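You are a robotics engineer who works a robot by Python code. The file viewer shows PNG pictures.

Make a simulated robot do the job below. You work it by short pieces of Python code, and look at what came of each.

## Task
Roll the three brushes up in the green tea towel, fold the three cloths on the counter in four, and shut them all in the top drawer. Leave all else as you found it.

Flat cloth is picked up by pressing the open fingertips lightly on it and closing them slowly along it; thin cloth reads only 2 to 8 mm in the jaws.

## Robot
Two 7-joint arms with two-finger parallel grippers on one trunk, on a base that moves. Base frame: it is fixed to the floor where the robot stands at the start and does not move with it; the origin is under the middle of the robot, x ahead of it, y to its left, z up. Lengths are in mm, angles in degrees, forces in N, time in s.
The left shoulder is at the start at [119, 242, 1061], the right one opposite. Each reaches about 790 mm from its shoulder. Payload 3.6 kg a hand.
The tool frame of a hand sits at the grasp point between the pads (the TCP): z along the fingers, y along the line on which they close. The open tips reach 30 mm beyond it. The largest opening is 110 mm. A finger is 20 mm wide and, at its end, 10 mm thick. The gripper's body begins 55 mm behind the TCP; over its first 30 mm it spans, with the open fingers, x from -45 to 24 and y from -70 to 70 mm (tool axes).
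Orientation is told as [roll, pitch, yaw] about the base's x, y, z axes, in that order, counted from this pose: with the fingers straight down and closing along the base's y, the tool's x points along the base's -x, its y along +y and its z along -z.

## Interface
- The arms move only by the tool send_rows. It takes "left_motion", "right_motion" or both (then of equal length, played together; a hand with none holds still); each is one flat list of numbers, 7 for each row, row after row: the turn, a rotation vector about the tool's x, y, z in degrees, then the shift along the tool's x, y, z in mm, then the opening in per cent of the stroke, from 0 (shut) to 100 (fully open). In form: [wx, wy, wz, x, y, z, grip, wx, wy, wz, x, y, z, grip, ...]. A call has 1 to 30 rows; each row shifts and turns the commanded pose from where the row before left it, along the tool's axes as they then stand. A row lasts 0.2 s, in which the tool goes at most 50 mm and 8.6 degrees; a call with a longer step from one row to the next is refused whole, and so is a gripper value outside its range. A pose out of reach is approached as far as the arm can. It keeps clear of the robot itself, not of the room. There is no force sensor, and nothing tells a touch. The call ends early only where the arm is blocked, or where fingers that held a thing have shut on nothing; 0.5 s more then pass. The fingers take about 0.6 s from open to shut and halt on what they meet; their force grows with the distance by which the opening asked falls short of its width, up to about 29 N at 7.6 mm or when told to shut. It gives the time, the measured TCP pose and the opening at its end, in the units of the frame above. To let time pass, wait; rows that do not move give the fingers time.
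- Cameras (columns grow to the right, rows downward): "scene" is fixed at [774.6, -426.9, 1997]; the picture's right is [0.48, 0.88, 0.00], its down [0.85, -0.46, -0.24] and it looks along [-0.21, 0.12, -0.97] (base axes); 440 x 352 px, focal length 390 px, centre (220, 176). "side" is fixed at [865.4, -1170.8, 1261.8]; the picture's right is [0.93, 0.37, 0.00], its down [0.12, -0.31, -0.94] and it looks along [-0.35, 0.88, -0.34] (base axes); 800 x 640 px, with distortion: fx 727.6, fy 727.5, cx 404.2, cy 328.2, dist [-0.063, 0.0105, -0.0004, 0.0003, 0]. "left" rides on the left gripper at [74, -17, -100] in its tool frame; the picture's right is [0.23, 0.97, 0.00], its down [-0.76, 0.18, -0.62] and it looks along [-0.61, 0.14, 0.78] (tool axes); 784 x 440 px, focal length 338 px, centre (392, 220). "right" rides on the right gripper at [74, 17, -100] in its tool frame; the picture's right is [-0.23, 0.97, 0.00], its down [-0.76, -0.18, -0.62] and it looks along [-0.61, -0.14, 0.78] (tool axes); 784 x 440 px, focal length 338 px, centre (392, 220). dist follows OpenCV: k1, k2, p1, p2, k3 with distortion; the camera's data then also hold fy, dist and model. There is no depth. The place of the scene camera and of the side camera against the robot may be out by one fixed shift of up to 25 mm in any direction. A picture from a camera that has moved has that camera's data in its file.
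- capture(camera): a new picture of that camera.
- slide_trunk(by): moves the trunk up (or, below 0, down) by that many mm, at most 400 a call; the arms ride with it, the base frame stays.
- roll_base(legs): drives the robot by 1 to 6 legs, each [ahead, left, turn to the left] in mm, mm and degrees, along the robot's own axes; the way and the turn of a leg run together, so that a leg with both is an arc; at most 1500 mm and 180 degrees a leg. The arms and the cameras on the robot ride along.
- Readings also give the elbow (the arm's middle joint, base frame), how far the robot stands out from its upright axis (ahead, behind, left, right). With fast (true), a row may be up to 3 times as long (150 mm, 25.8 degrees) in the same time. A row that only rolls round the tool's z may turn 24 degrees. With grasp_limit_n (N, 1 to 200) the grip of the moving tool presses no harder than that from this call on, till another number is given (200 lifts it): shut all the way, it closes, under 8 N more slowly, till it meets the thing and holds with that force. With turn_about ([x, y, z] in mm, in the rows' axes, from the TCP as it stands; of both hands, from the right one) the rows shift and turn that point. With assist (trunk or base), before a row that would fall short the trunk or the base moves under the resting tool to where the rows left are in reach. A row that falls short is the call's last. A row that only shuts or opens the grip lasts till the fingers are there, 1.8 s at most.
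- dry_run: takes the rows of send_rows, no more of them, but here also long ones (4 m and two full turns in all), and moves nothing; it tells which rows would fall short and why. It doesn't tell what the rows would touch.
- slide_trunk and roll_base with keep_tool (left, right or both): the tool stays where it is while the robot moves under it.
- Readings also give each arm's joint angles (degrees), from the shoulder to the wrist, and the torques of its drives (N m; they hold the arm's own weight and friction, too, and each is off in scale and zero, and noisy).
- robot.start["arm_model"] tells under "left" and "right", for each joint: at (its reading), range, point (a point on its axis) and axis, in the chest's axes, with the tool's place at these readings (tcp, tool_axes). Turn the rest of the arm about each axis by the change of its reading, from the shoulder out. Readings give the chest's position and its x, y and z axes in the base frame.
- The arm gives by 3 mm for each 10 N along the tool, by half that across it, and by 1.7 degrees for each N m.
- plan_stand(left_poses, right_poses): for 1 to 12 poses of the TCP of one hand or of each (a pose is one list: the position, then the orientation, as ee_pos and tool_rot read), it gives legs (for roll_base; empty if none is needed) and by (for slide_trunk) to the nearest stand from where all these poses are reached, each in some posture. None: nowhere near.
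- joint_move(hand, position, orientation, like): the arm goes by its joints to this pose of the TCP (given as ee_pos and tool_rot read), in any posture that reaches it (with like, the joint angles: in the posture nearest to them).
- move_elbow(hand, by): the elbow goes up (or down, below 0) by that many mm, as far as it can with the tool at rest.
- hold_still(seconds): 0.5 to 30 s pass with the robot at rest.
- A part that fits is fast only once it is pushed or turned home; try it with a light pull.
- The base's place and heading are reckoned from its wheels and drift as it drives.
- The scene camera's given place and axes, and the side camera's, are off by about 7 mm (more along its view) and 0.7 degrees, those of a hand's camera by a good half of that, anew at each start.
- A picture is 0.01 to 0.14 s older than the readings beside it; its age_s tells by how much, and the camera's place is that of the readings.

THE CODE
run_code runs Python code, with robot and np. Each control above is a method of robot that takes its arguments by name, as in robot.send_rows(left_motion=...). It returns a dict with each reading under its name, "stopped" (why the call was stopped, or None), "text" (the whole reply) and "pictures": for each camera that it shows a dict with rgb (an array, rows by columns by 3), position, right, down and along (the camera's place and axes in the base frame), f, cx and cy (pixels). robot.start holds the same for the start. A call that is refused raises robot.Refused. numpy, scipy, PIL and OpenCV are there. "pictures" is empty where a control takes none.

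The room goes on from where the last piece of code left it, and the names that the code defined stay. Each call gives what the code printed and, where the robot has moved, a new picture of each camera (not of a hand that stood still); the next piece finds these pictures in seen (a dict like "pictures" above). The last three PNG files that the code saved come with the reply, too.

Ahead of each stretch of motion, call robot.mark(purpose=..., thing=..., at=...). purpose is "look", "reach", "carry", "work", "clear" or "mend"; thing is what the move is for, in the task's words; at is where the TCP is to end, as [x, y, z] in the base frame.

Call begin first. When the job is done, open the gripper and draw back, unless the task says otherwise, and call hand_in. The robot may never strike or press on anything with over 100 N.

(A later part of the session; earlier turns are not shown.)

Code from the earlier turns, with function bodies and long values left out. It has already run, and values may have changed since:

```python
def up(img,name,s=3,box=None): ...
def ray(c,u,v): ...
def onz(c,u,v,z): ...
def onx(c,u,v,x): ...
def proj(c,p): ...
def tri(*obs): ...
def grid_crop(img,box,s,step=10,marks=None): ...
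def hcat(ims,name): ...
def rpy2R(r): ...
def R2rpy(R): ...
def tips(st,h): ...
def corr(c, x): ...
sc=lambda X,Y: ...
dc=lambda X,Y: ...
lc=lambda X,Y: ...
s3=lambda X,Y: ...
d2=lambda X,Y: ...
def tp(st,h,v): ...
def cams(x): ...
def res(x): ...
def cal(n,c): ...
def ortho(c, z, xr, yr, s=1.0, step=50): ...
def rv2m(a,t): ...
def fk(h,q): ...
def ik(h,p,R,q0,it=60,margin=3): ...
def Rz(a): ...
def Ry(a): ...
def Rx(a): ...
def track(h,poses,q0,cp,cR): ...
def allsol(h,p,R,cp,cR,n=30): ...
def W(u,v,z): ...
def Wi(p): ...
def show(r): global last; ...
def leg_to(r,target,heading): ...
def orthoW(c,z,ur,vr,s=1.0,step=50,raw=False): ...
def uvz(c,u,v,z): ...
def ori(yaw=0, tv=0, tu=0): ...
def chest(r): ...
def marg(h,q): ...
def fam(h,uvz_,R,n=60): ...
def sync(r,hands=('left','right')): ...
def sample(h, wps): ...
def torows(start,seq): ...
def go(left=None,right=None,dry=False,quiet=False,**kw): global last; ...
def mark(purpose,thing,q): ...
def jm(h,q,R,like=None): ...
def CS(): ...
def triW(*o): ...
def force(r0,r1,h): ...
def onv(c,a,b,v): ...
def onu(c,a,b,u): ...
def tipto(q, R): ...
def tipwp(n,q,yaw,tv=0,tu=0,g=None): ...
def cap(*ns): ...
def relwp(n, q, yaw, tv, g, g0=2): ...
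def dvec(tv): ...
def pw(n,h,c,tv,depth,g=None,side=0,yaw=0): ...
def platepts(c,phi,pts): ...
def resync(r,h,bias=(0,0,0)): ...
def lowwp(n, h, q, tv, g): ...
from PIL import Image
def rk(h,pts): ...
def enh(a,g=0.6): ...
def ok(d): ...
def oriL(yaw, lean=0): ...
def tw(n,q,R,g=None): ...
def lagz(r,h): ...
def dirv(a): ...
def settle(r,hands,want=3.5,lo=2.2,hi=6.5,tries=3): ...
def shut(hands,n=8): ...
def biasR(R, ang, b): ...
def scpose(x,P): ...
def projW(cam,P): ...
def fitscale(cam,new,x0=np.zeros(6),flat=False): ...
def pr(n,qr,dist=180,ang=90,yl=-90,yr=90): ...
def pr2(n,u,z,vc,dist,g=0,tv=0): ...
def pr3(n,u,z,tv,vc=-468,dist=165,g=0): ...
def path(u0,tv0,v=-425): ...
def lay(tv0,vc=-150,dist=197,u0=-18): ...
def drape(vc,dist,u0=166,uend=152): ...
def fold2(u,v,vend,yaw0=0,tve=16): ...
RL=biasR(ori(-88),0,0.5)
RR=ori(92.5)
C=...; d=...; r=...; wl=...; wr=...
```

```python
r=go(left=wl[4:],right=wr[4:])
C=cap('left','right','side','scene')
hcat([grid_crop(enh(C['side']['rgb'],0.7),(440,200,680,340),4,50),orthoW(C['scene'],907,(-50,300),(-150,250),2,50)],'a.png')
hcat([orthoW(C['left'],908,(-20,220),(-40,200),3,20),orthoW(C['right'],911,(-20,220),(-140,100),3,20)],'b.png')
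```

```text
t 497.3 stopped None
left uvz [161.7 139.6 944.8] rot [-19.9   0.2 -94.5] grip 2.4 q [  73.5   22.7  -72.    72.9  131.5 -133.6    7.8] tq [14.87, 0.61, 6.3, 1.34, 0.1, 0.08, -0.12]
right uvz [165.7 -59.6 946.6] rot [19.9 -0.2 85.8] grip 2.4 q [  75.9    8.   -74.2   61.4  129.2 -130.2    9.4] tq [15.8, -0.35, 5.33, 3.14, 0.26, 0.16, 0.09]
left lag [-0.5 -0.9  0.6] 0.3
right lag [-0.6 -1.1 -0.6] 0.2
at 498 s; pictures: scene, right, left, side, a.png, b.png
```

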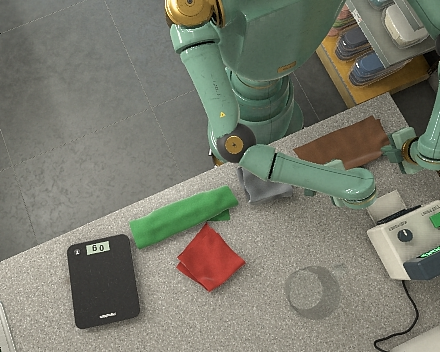

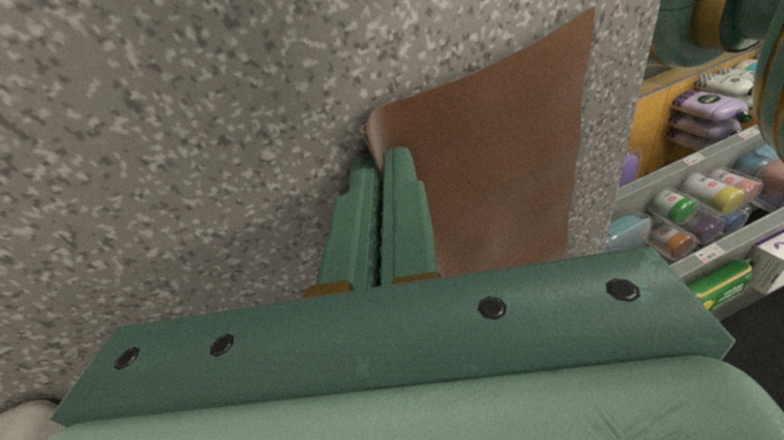

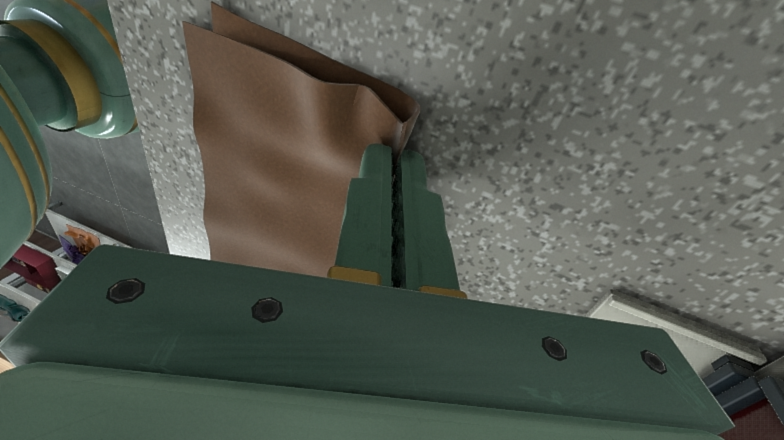

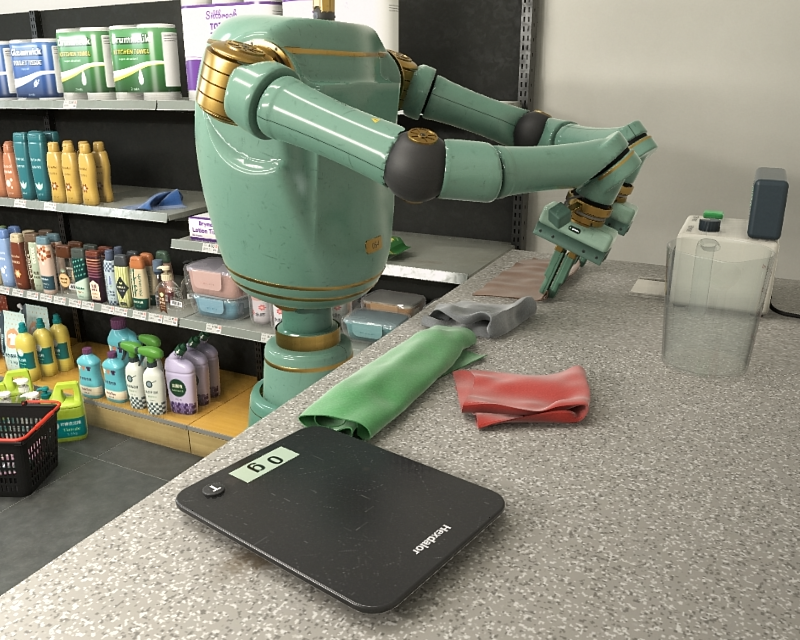

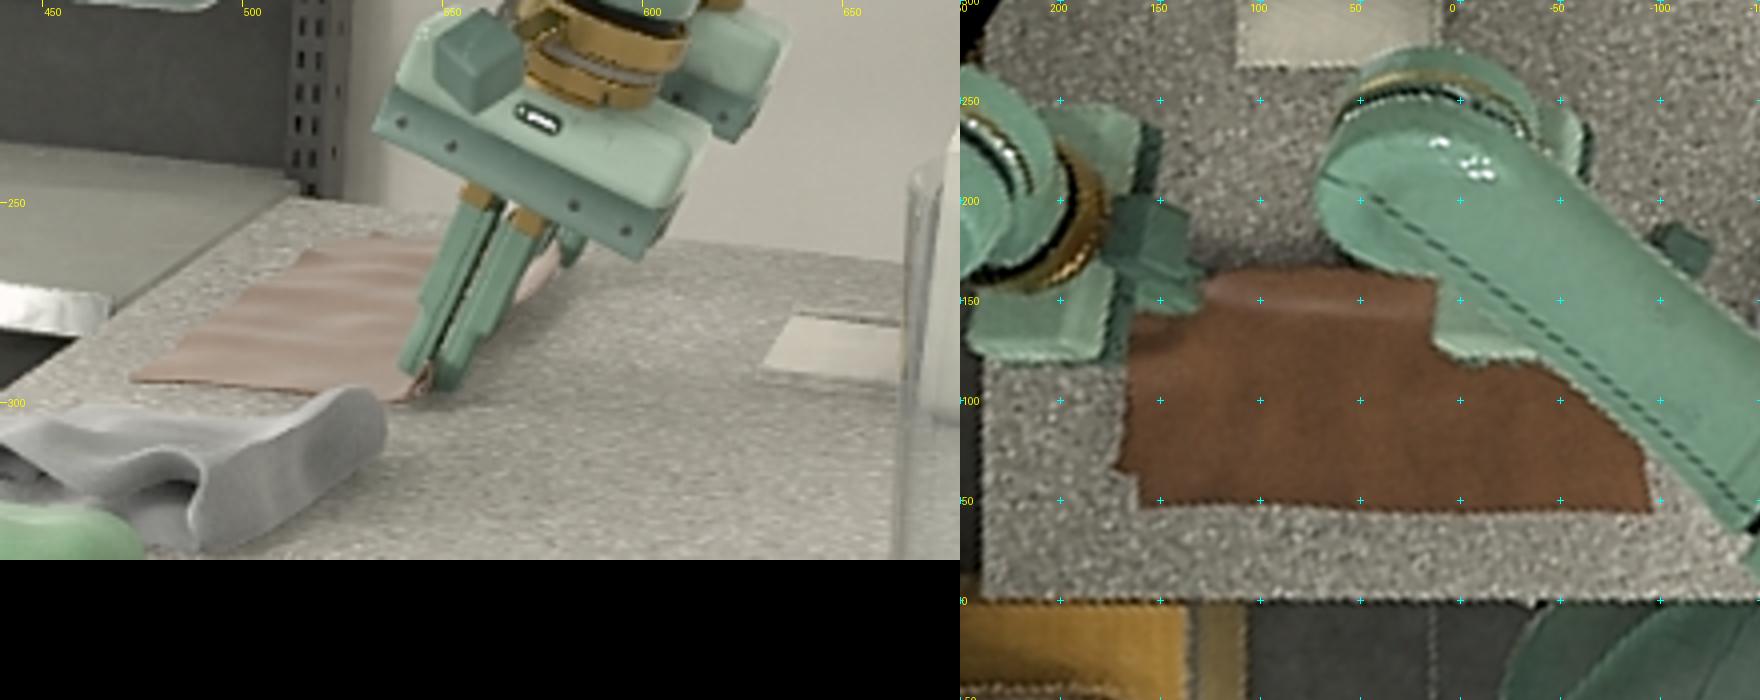

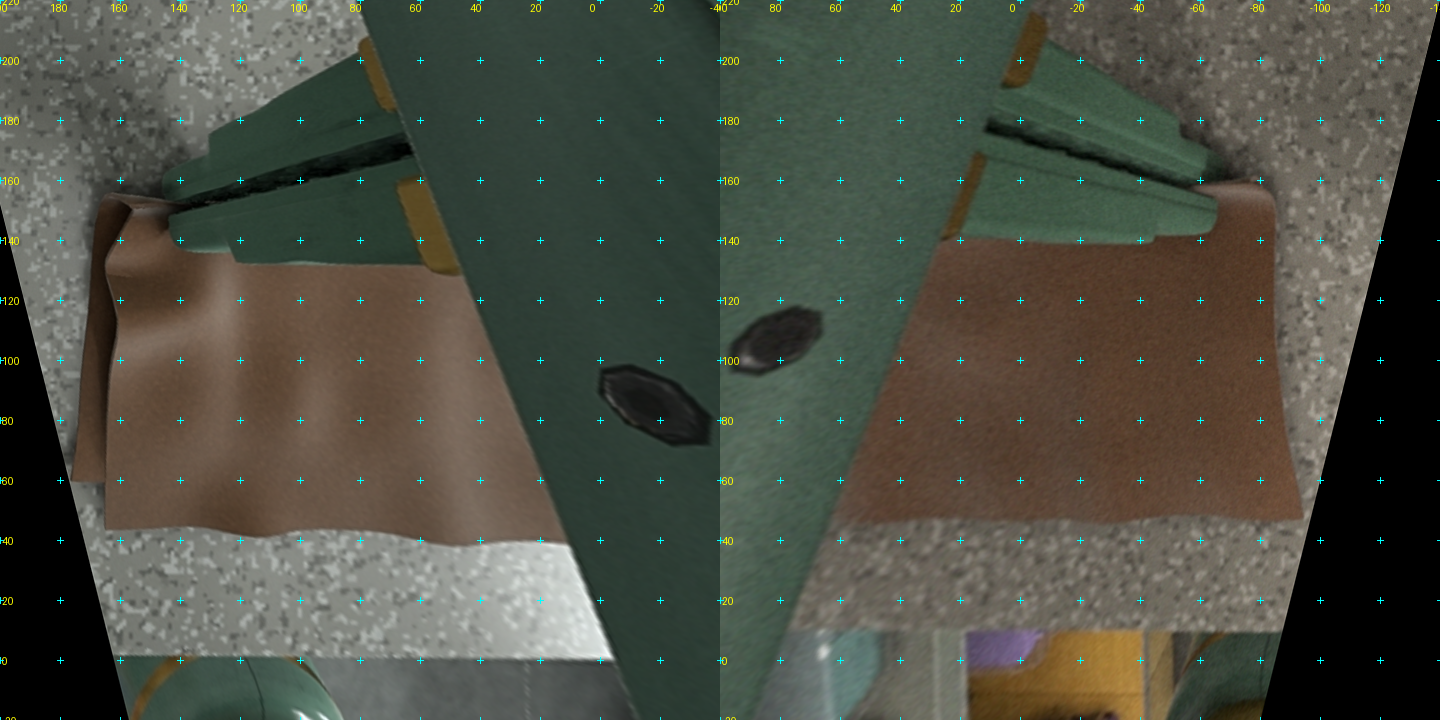

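```python
mark('clear','brown cloth',(110,40,1010))
wl=[tipwp(3,(169,140.5,917),-90,20,0,24),tipwp(2,(176,140,958),-88,12,0,30),tipwp(11,(112,42,985),0,0,0,50)]
wr=[tipwp(3,(173,-58.5,920),90,20,0,24),tipwp(2,(180,-60,961),90,12,0,30),tipwp(6,(150,-215,1030),90,0,0,38)]
d=go(left=wl,right=wr,dry=True)
if ok(d):
    r=go(left=wl,right=wr)
    C=cap('left','right','side','scene')
    hcat([orthoW(C['left'],908,(-20,220),(-130,210),3,20),orthoW(C['scene'],907,(-20,220),(-130,210),2,20)],'a.png')
    grid_crop(enh(C['side']['rgb'],0.7),(440,200,680,340),4,50).save('b.png')
```

```text
left rows 16 max turn 8.1 max step 21.9
right rows 16 max turn 4.0 max step 37.3
every row is in reach
t 501.5 stopped None
left uvz [ 112.2   41.4 1014.7] rot [ 0.  -0.1 -4.2] grip 51.3 q [  92.2   21.1  -90.3  100.6  120.5 -108.   114. ] tq [13.4, -0.48, 7.24, -0.73, 0.05, -0.1, -0.15]
right uvz [ 150.  -215.9 1059.9] rot [ 0.1  0.1 85.8] grip 38.3 q [  81.9   41.7  -67.7  102.5  130.6 -132.2   16.2] tq [13.88, 1.35, 6.79, 1.35, 0.01, 0.01, 0.02]
left lag [ 0.2 -0.6 -0.3] 0.1
right lag [ 0.  -0.9 -0.1] 0.2
at 502 s; pictures: scene, right, left, side, a.png, b.png
```

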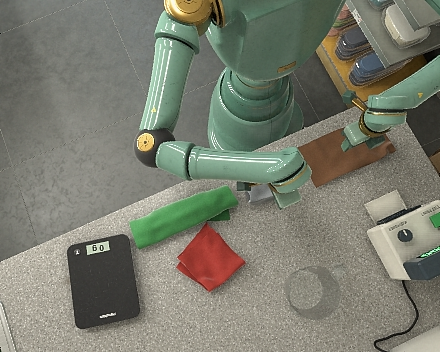

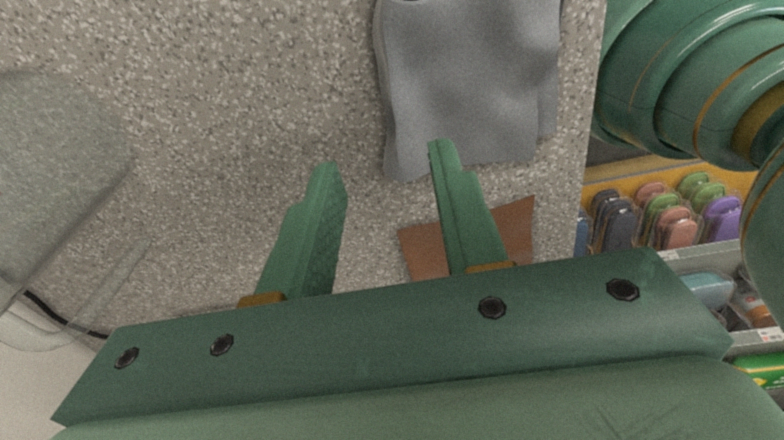

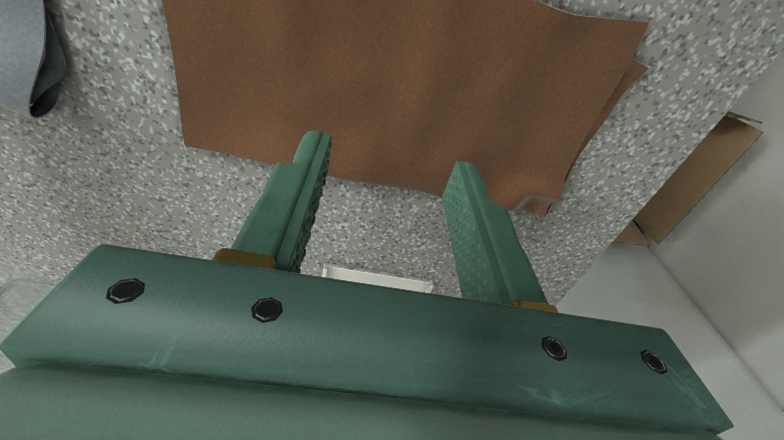

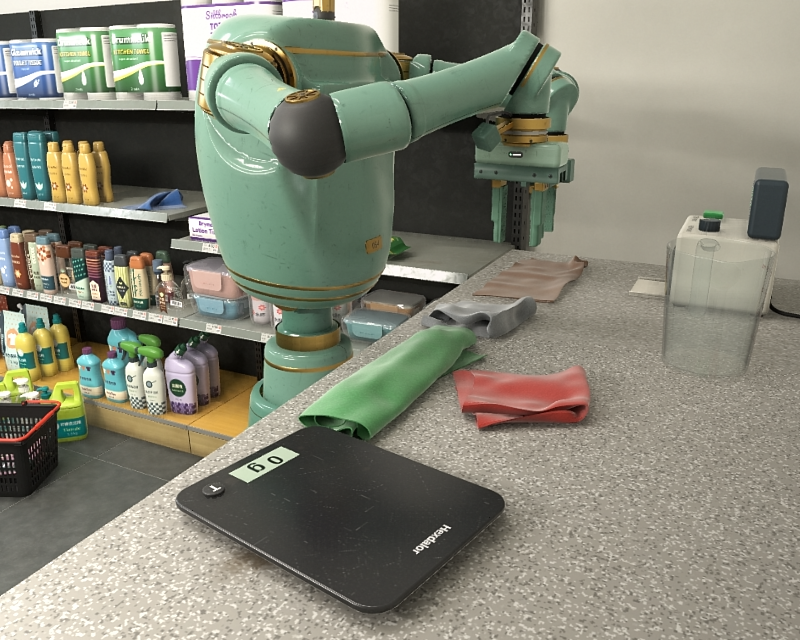

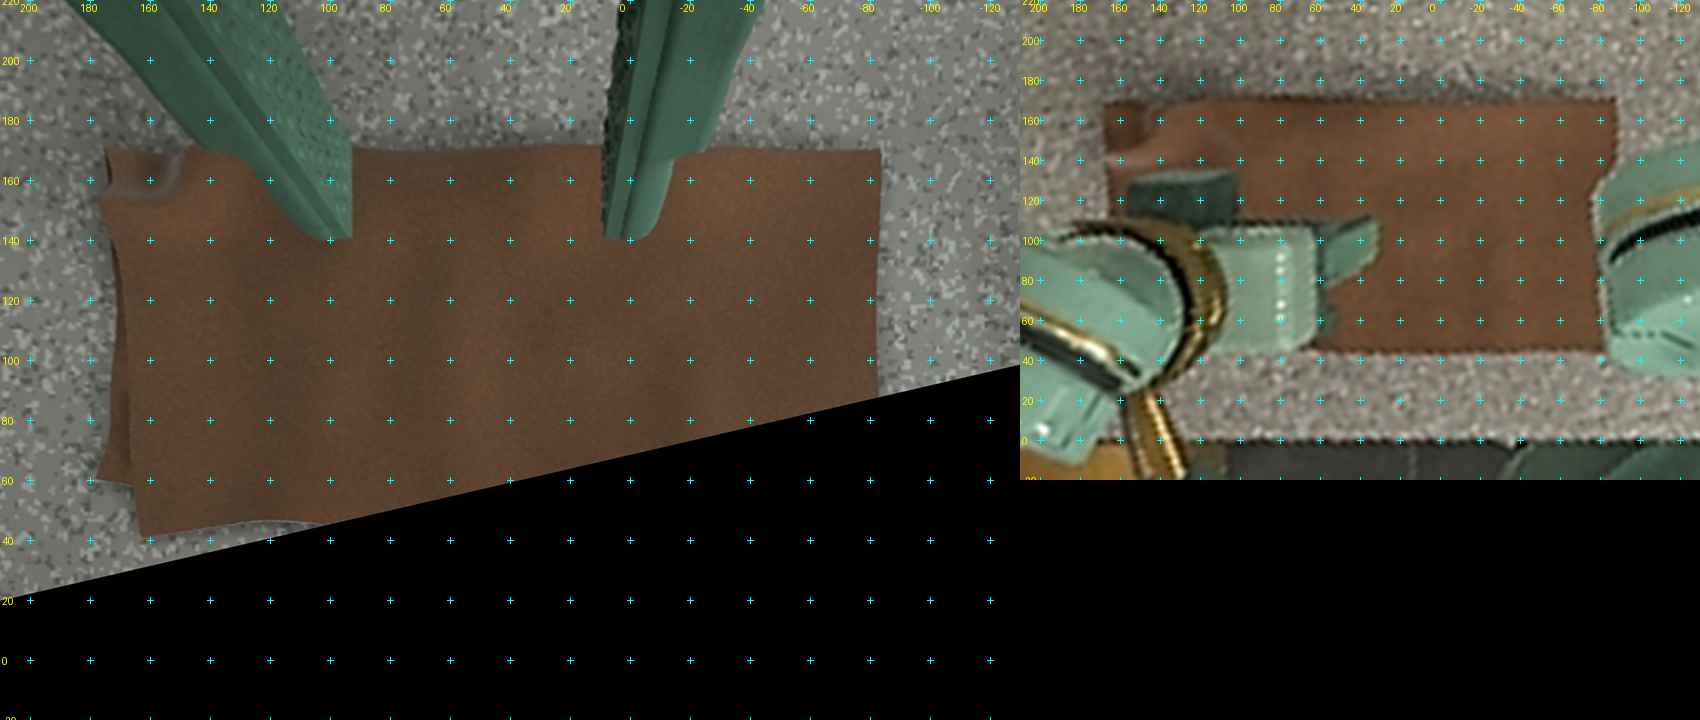

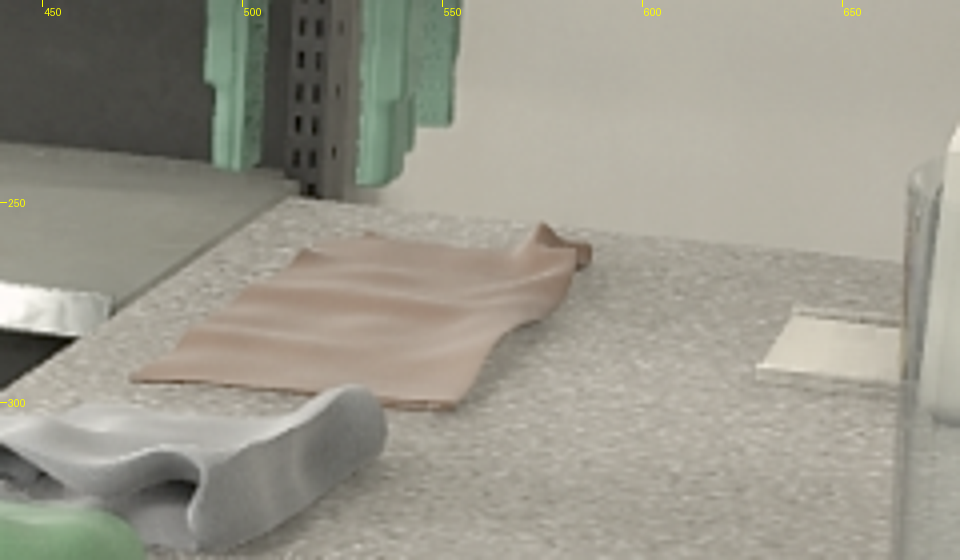

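```python
RL=biasR(ori(0),90,0.2)
mark('reach','brown cloth',(112,44,933))
r=go(left=[tw(3,(112,44,925),RL,50),tw(2,(112,44,903),RL,50)])
r=settle(r,['left'],want=4.7,lo=3.5,hi=7)
r=go(left=[(4,None,None,28)],quiet=True)
C=cap('left','side')
hcat([Image.fromarray(enh(C['left']['rgb'],0.7)),grid_crop(enh(C['side']['rgb'],0.7),(440,200,640,340),4,50)],'a.png')
```

```text
t 503.1 stopped None
left uvz [111.4  43.1 937.1] rot [ 0.2 -0.2 -4.3] grip 48.6 q [  81.6   20.5  -91.3   97.3  107.7 -103.3  109.7] tq [9.7, -0.42, 3.64, 0.49, 0.18, 0.25, -0.11]
right uvz [ 149.5 -215.8 1060. ] rot [ 0.1  0.1 85.8] grip 38.3 q [  81.7   41.6  -67.6  102.4  130.3 -132.1   16.1] tq [14.05, 0.7, 6.77, 1.47, 0.09, 0.02, 0.05]
left lag [-0.6 -1.   4.1] 0.4
left lag [-0.  -0.4  4. ] 0.3
at 505 s; pictures: scene, left, side, a.png
```

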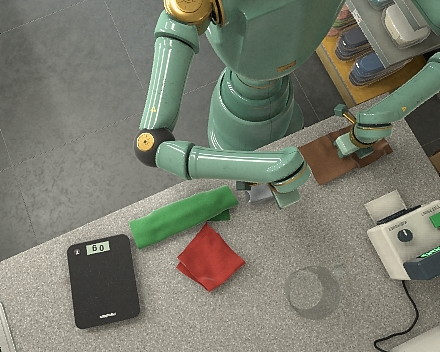

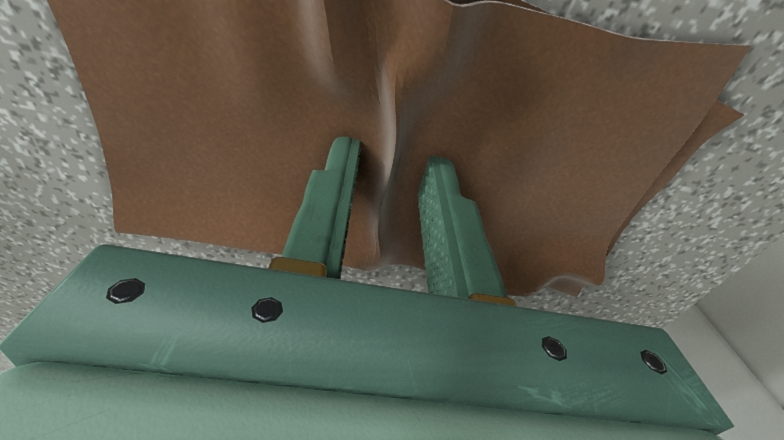

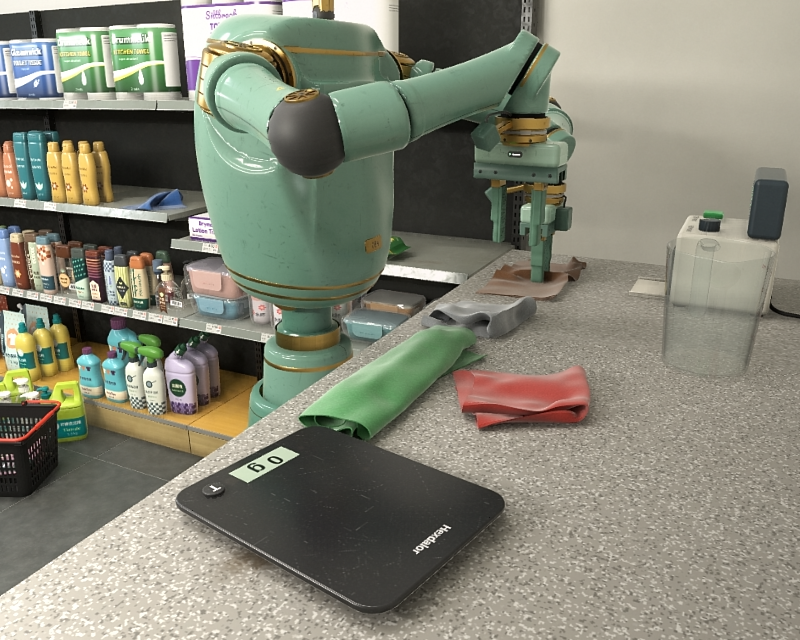

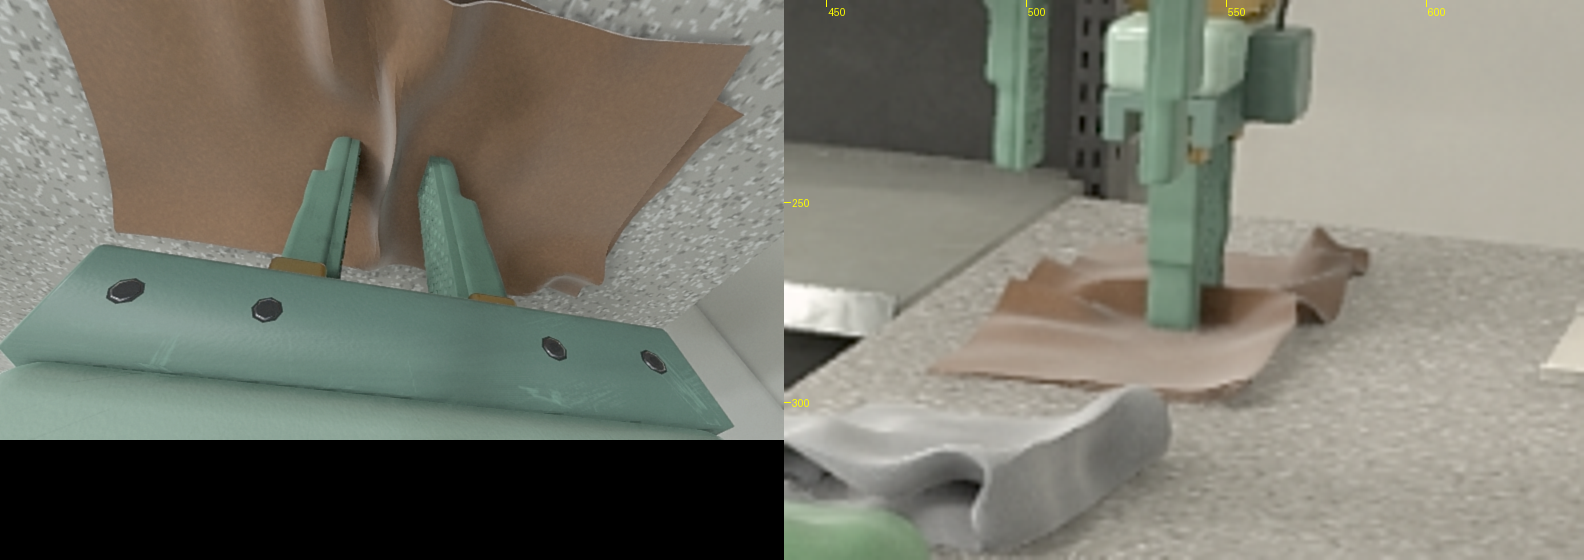

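```python
r=go(left=[(5,None,None,0),(2,None,None,0)],quiet=True)
print(r['left_grip_width'])
if r['left_grip_width']>2:
    mark('work','brown cloth',(140,-10,950))
    wl=fold2(112,44,-10)
    d=go(left=wl,dry=True)
    if ok(d):
        r=go(left=wl[:4])
        C=cap('left','right','side')
        hcat([grid_crop(enh(C['side']['rgb'],0.7),(400,180,560,340),5,50),grid_crop(enh(C['left']['rgb'],0.7),(280,0,520,200),4,50)],'a.png')
```

```text
left lag [-0.  -0.6  4.1] 0.3
5.1
left rows 28 max turn 7.8 max step 30.0
every row is in reach
t 516.3 stopped None
left uvz [ -26.3  -10.4 1013.9] rot [-12.    0.1 -94.2] grip 2.2 q [  77.8   12.3  -79.   114.2  133.1 -126.7   56. ] tq [12.21, -0.71, 6.59, 1.11, 0.19, 0.18, -0.13]
right uvz [ 150.  -215.9 1059.9] rot [ 0.1  0.1 85.8] grip 38.3 q [  81.9   41.7  -67.7  102.5  130.6 -132.2   16.2] tq [13.86, 1.4, 6.7, 1.14, 0.03, 0.0, 0.03]
left lag [-0.5 -0.4 -0.4] 0.1
at 518 s; pictures: scene, left, side, a.png
```

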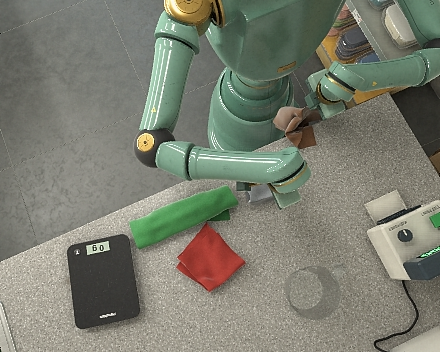

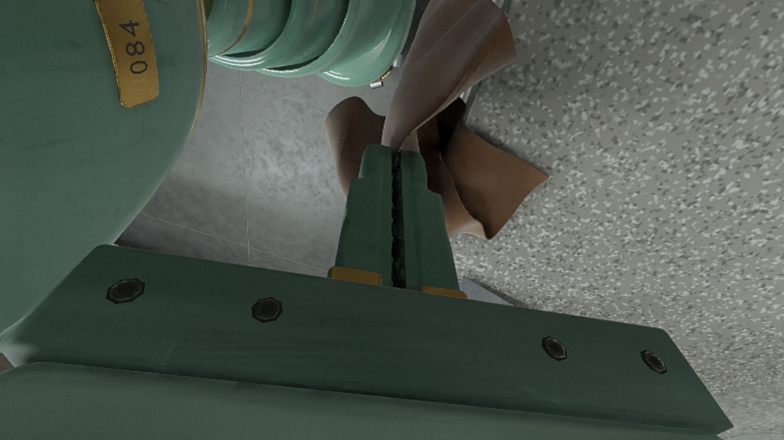

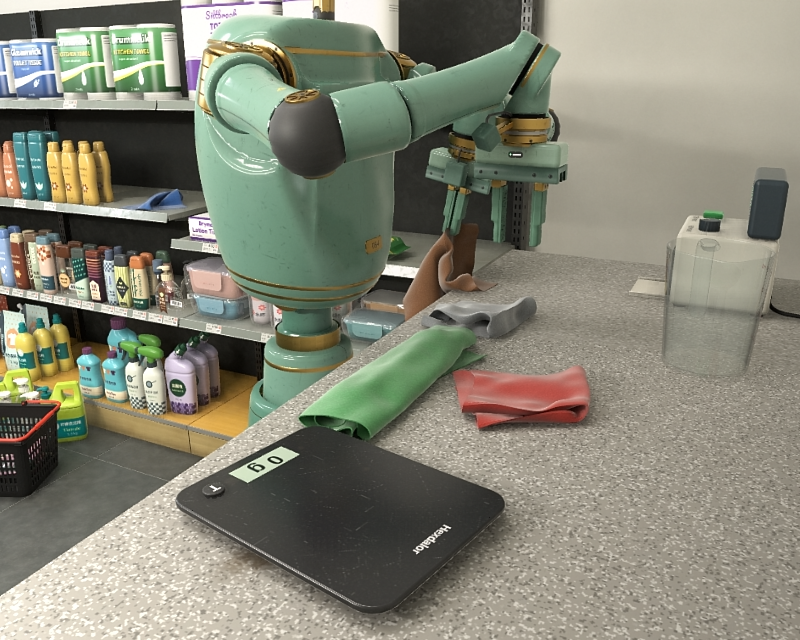

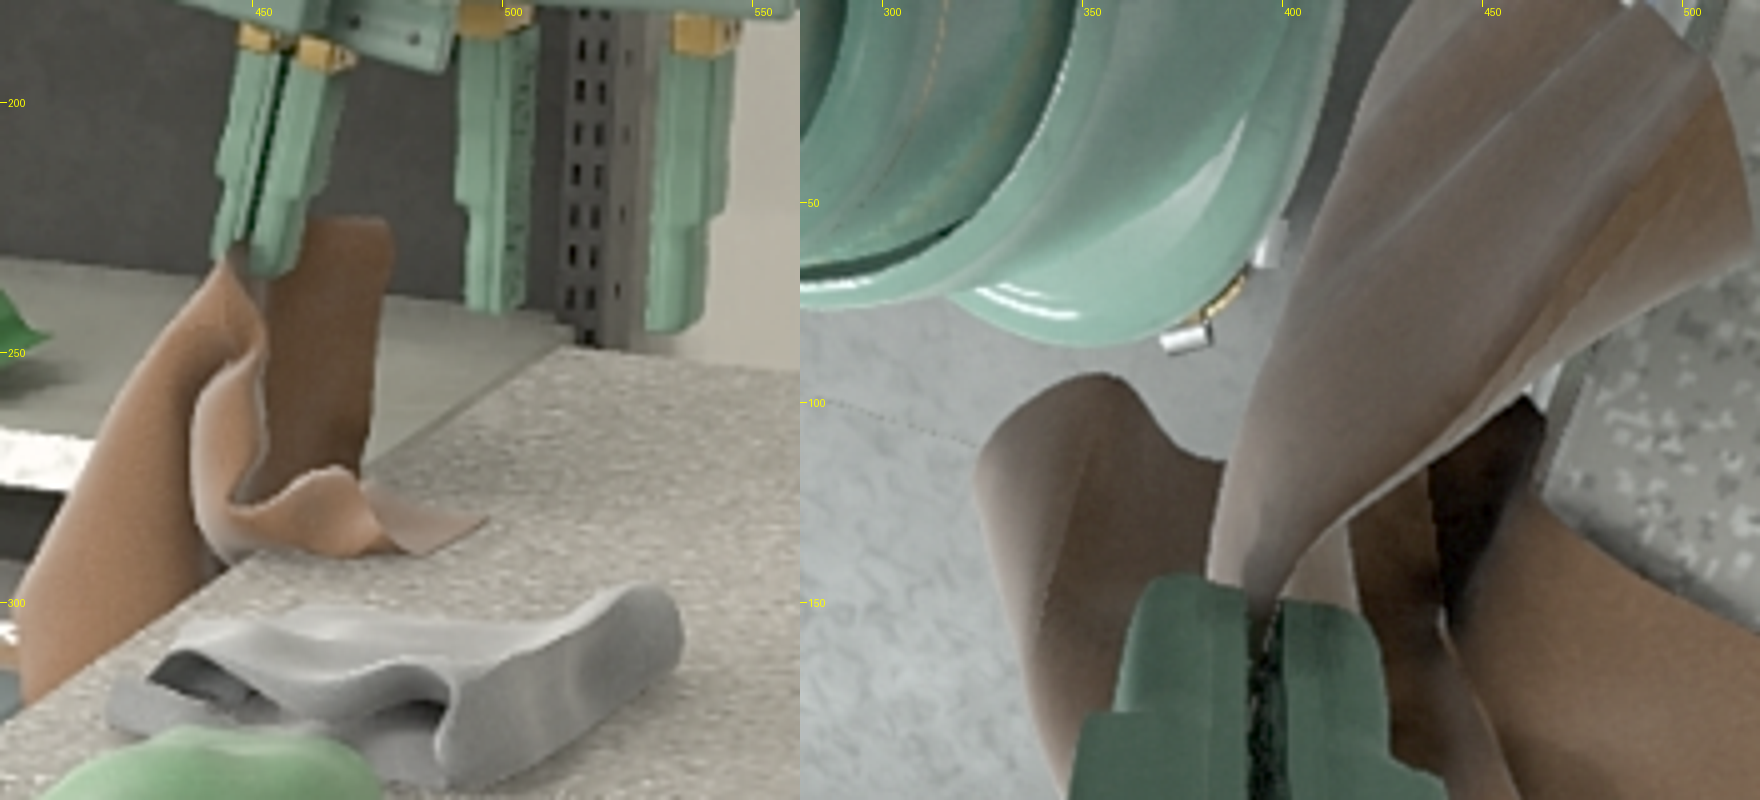

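```python
C=cap('left','right','side','scene')
for p in [(548,177),(490,238),(462,122),(440,158),(450,225)]: print(p,uvz(C['left'],*p,907))
hcat([grid_crop(enh(C['scene']['rgb'],0.7),(260,85,340,165),9,10),grid_crop(enh(C['left']['rgb'],0.6),(300,0,580,280),3,50)],'a.png')
Image.fromarray(enh(C['right']['rgb'],0.7)).save('b.png')
grid_crop(enh(C['side']['rgb'],0.7),(390,205,510,330),8,10).save('c.png')
```

```text
(548, 177) [ 58.5 -27.8 907. ]
(490, 238) [ 45.1 -86.4 907. ]
(462, 122) [ -4.3 -10.6 907. ]
(440, 158) [ -9.5 -37.3 907. ]
(450, 225) [ 14.2 -86.  907. ]
at 518 s; pictures: a.png, b.png, c.png
```

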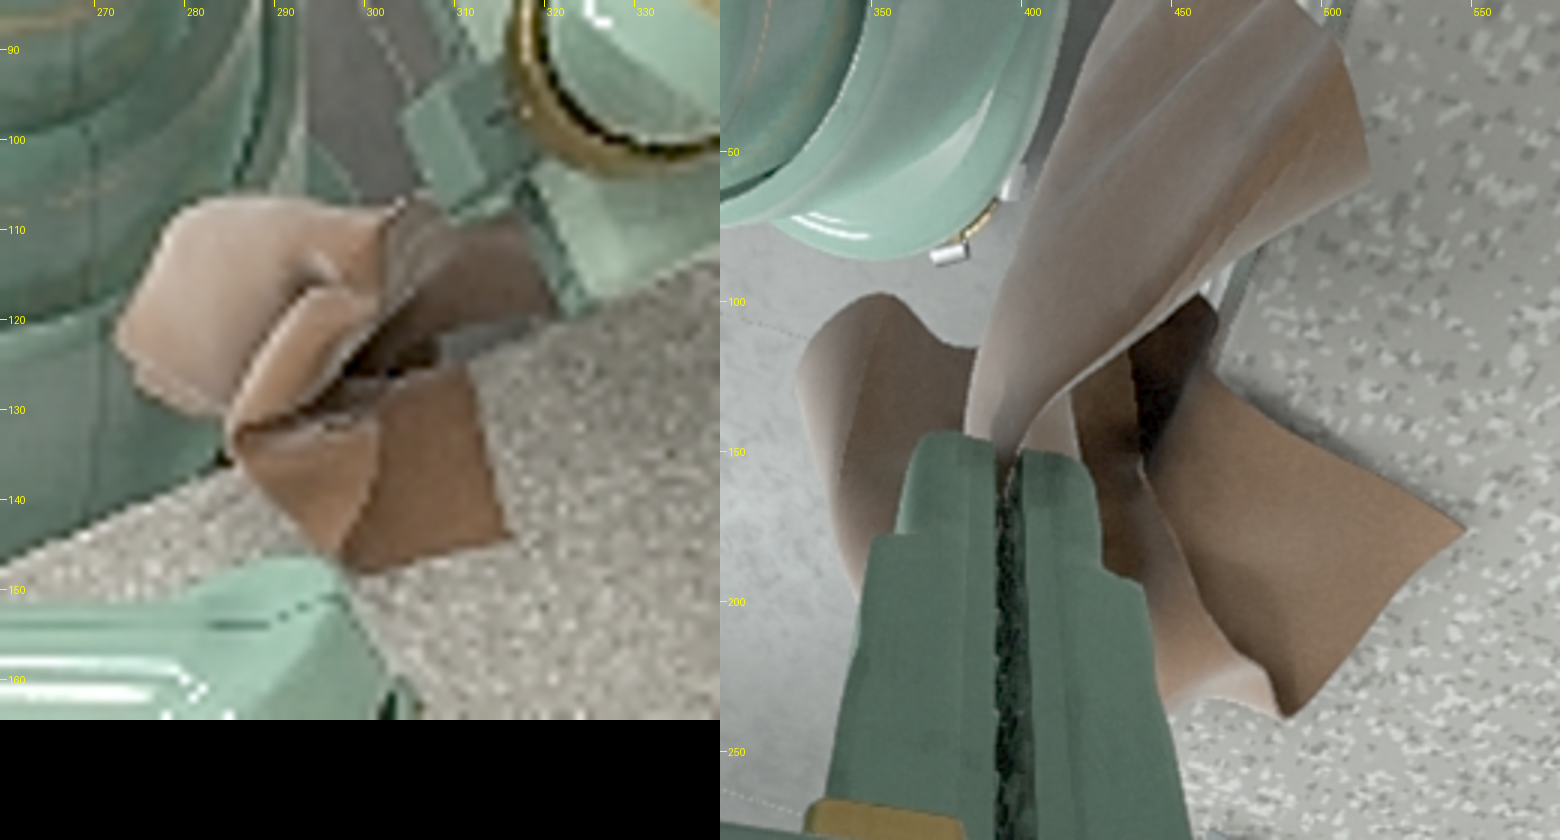

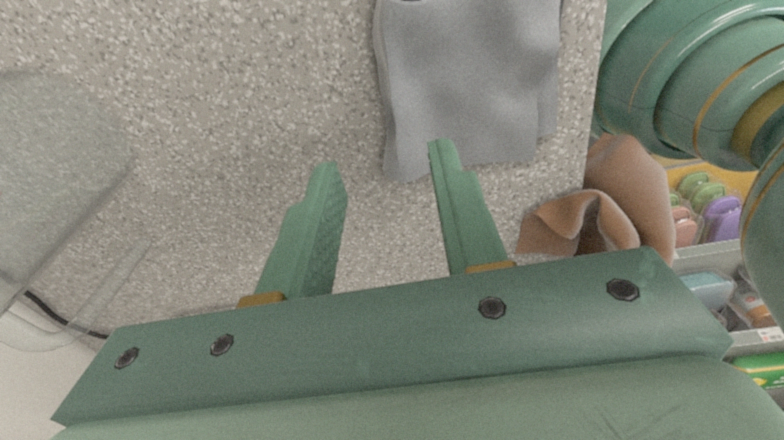

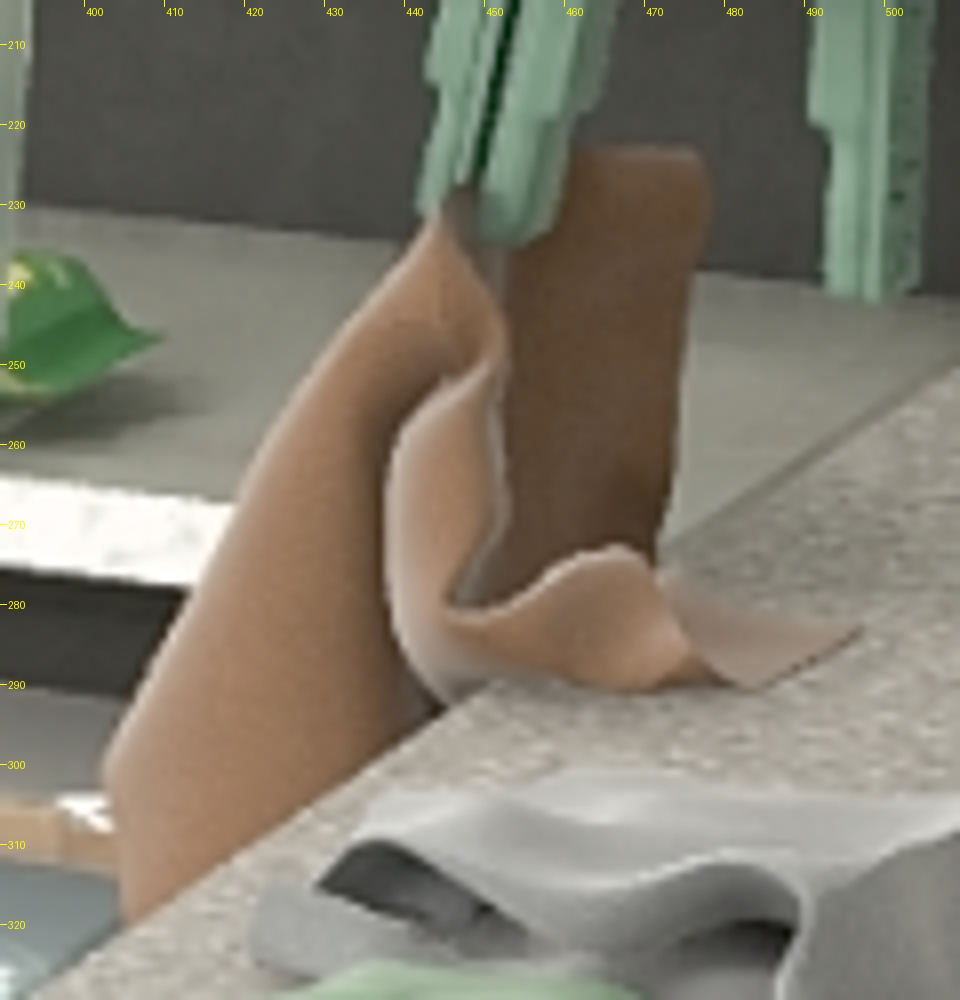

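```python
mark('mend','brown cloth',(90,-20,1190))
wl=[tipwp(4,(-20,-10,1080),-90,4,0,0),tipwp(3,(5,-12,1150),-90,0,0,0),tipwp(4,(90,-20,1165),-90,0,0,0)]
d=go(left=wl,dry=True)
if ok(d):
    r=go(left=wl)
    C=cap('left','right','side','scene')
    hcat([grid_crop(enh(C['side']['rgb'],0.7),(440,90,600,310),4,50),grid_crop(enh(C['left']['rgb'],0.7),(280,0,520,220),4,50)],'a.png')
```

```text
left rows 11 max turn 2.0 max step 29.2
every row is in reach
t 521.2 stopped None
left uvz [  89.4  -21.  1194.8] rot [  0.1   0.3 -94.3] grip 2.2 q [ 106.9    8.   -75.    89.8  151.6 -135.5   45.4] tq [13.85, 1.72, 6.96, -1.41, -0.07, 0.03, -0.15]
right uvz [ 149.8 -215.9 1060. ] rot [ 0.1  0.1 85.8] grip 38.3 q [  81.9   41.7  -67.7  102.5  130.6 -132.2   16.2] tq [13.4, 1.48, 6.72, 1.27, 0.04, 0.0, -0.01]
left lag [-0.6 -1.  -0.2] 0.3
at 523 s; pictures: scene, left, side, a.png
```

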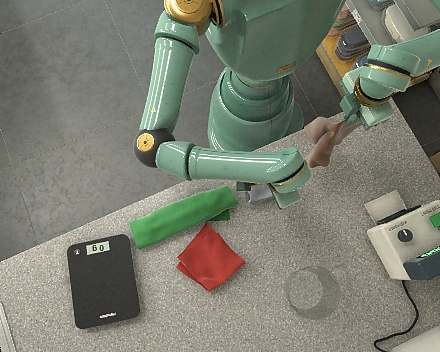

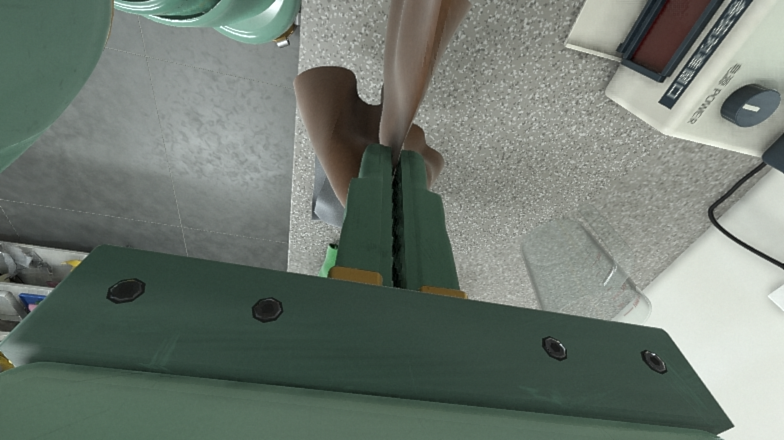

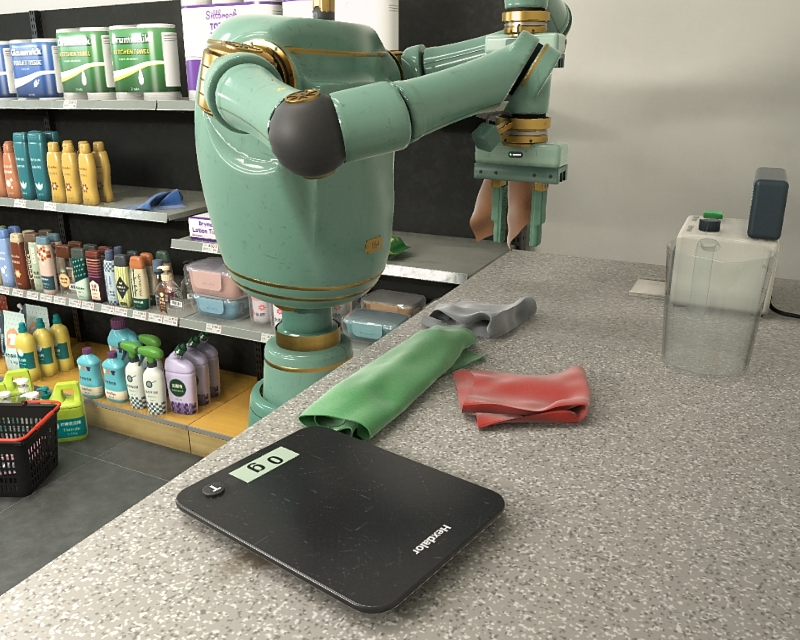

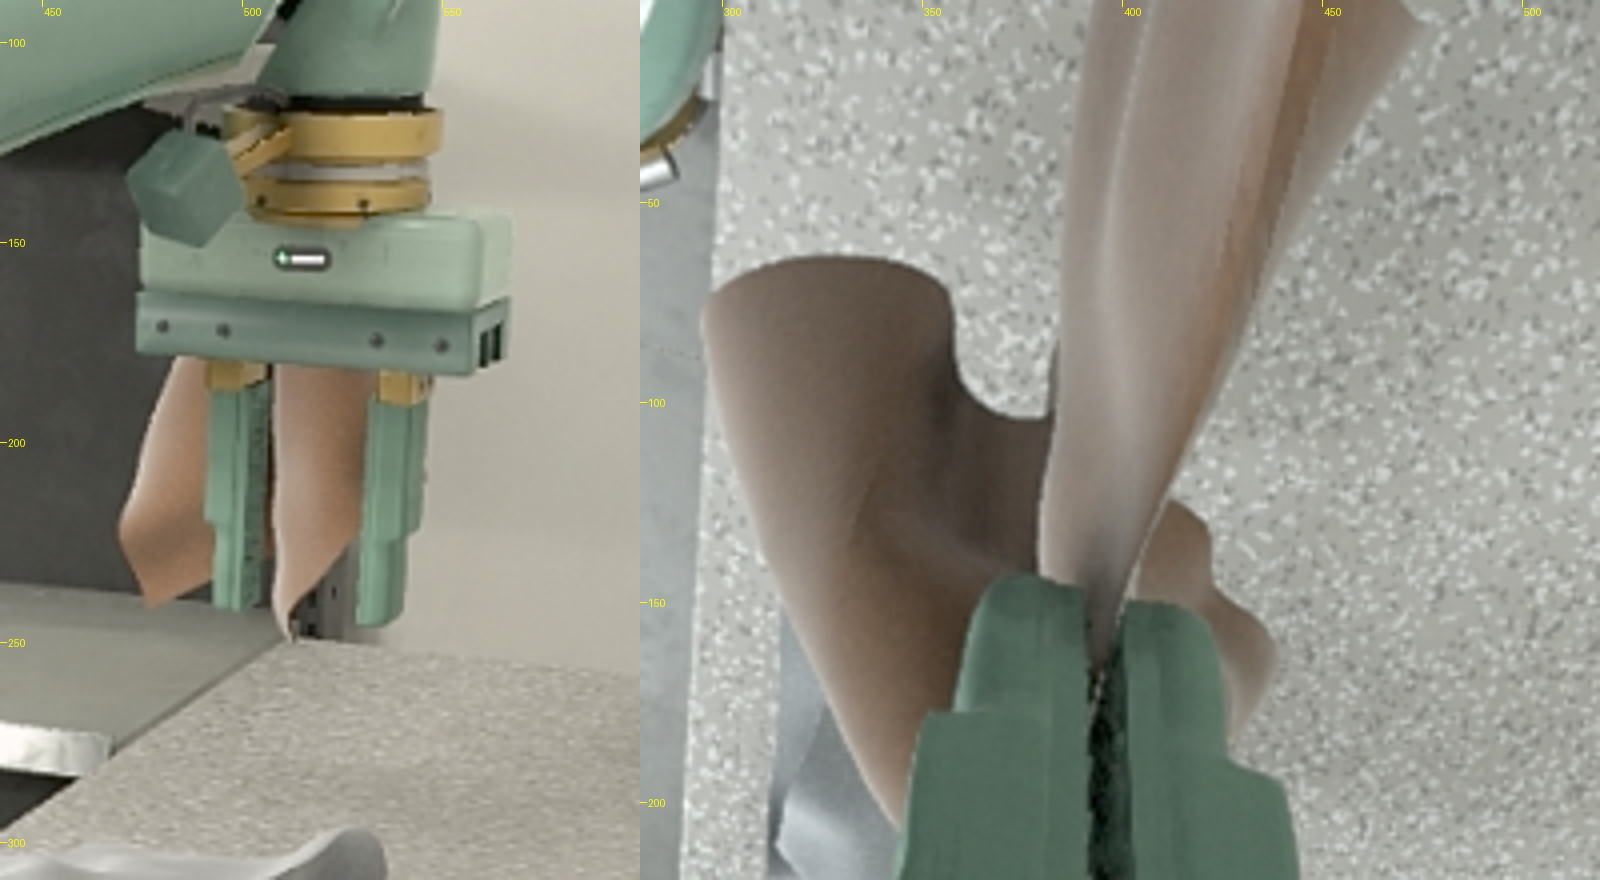

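```python
mark('mend','brown cloth',(135,170,960))
wl=[tipwp(2,(120,-25,1140),-90,0,0,0),tipwp(2,(132,15,1105),-90,0,0,0),tipwp(4,(135,100,1025),-90,0,0,0),tipwp(4,(135,172,935),-90,0,0,0)]
d=go(left=wl,dry=True)
if ok(d):
    r=go(left=wl)
    C=cap('left','right','side','scene')
    hcat([grid_crop(enh(C['side']['rgb'],0.7),(440,200,640,340),4,50),orthoW(C['scene'],907,(-20,280),(-130,240),2.4,20)],'a.png')
```

```text
left rows 12 max turn 0.0 max step 35.1
every row is in reach
t 526.0 stopped None
left uvz [134.6 172.2 964.9] rot [ -0.1   0.1 -94.5] grip 2.2 q [  62.4   35.6  -59.5  103.4  113.3 -131.6   15.1] tq [13.27, 1.74, 6.53, 1.97, -0.03, -0.07, -0.1]
right uvz [ 150.  -215.8 1059.7] rot [ 0.1  0.1 85.8] grip 38.3 q [  81.8   41.6  -67.6  102.4  130.4 -132.1   16.1] tq [14.3, 1.27, 6.59, 1.33, -0.04, -0.01, 0.03]
left lag [-0.4  0.2 -0.1] 0.3
at 526 s; pictures: scene, left, side, a.png
```

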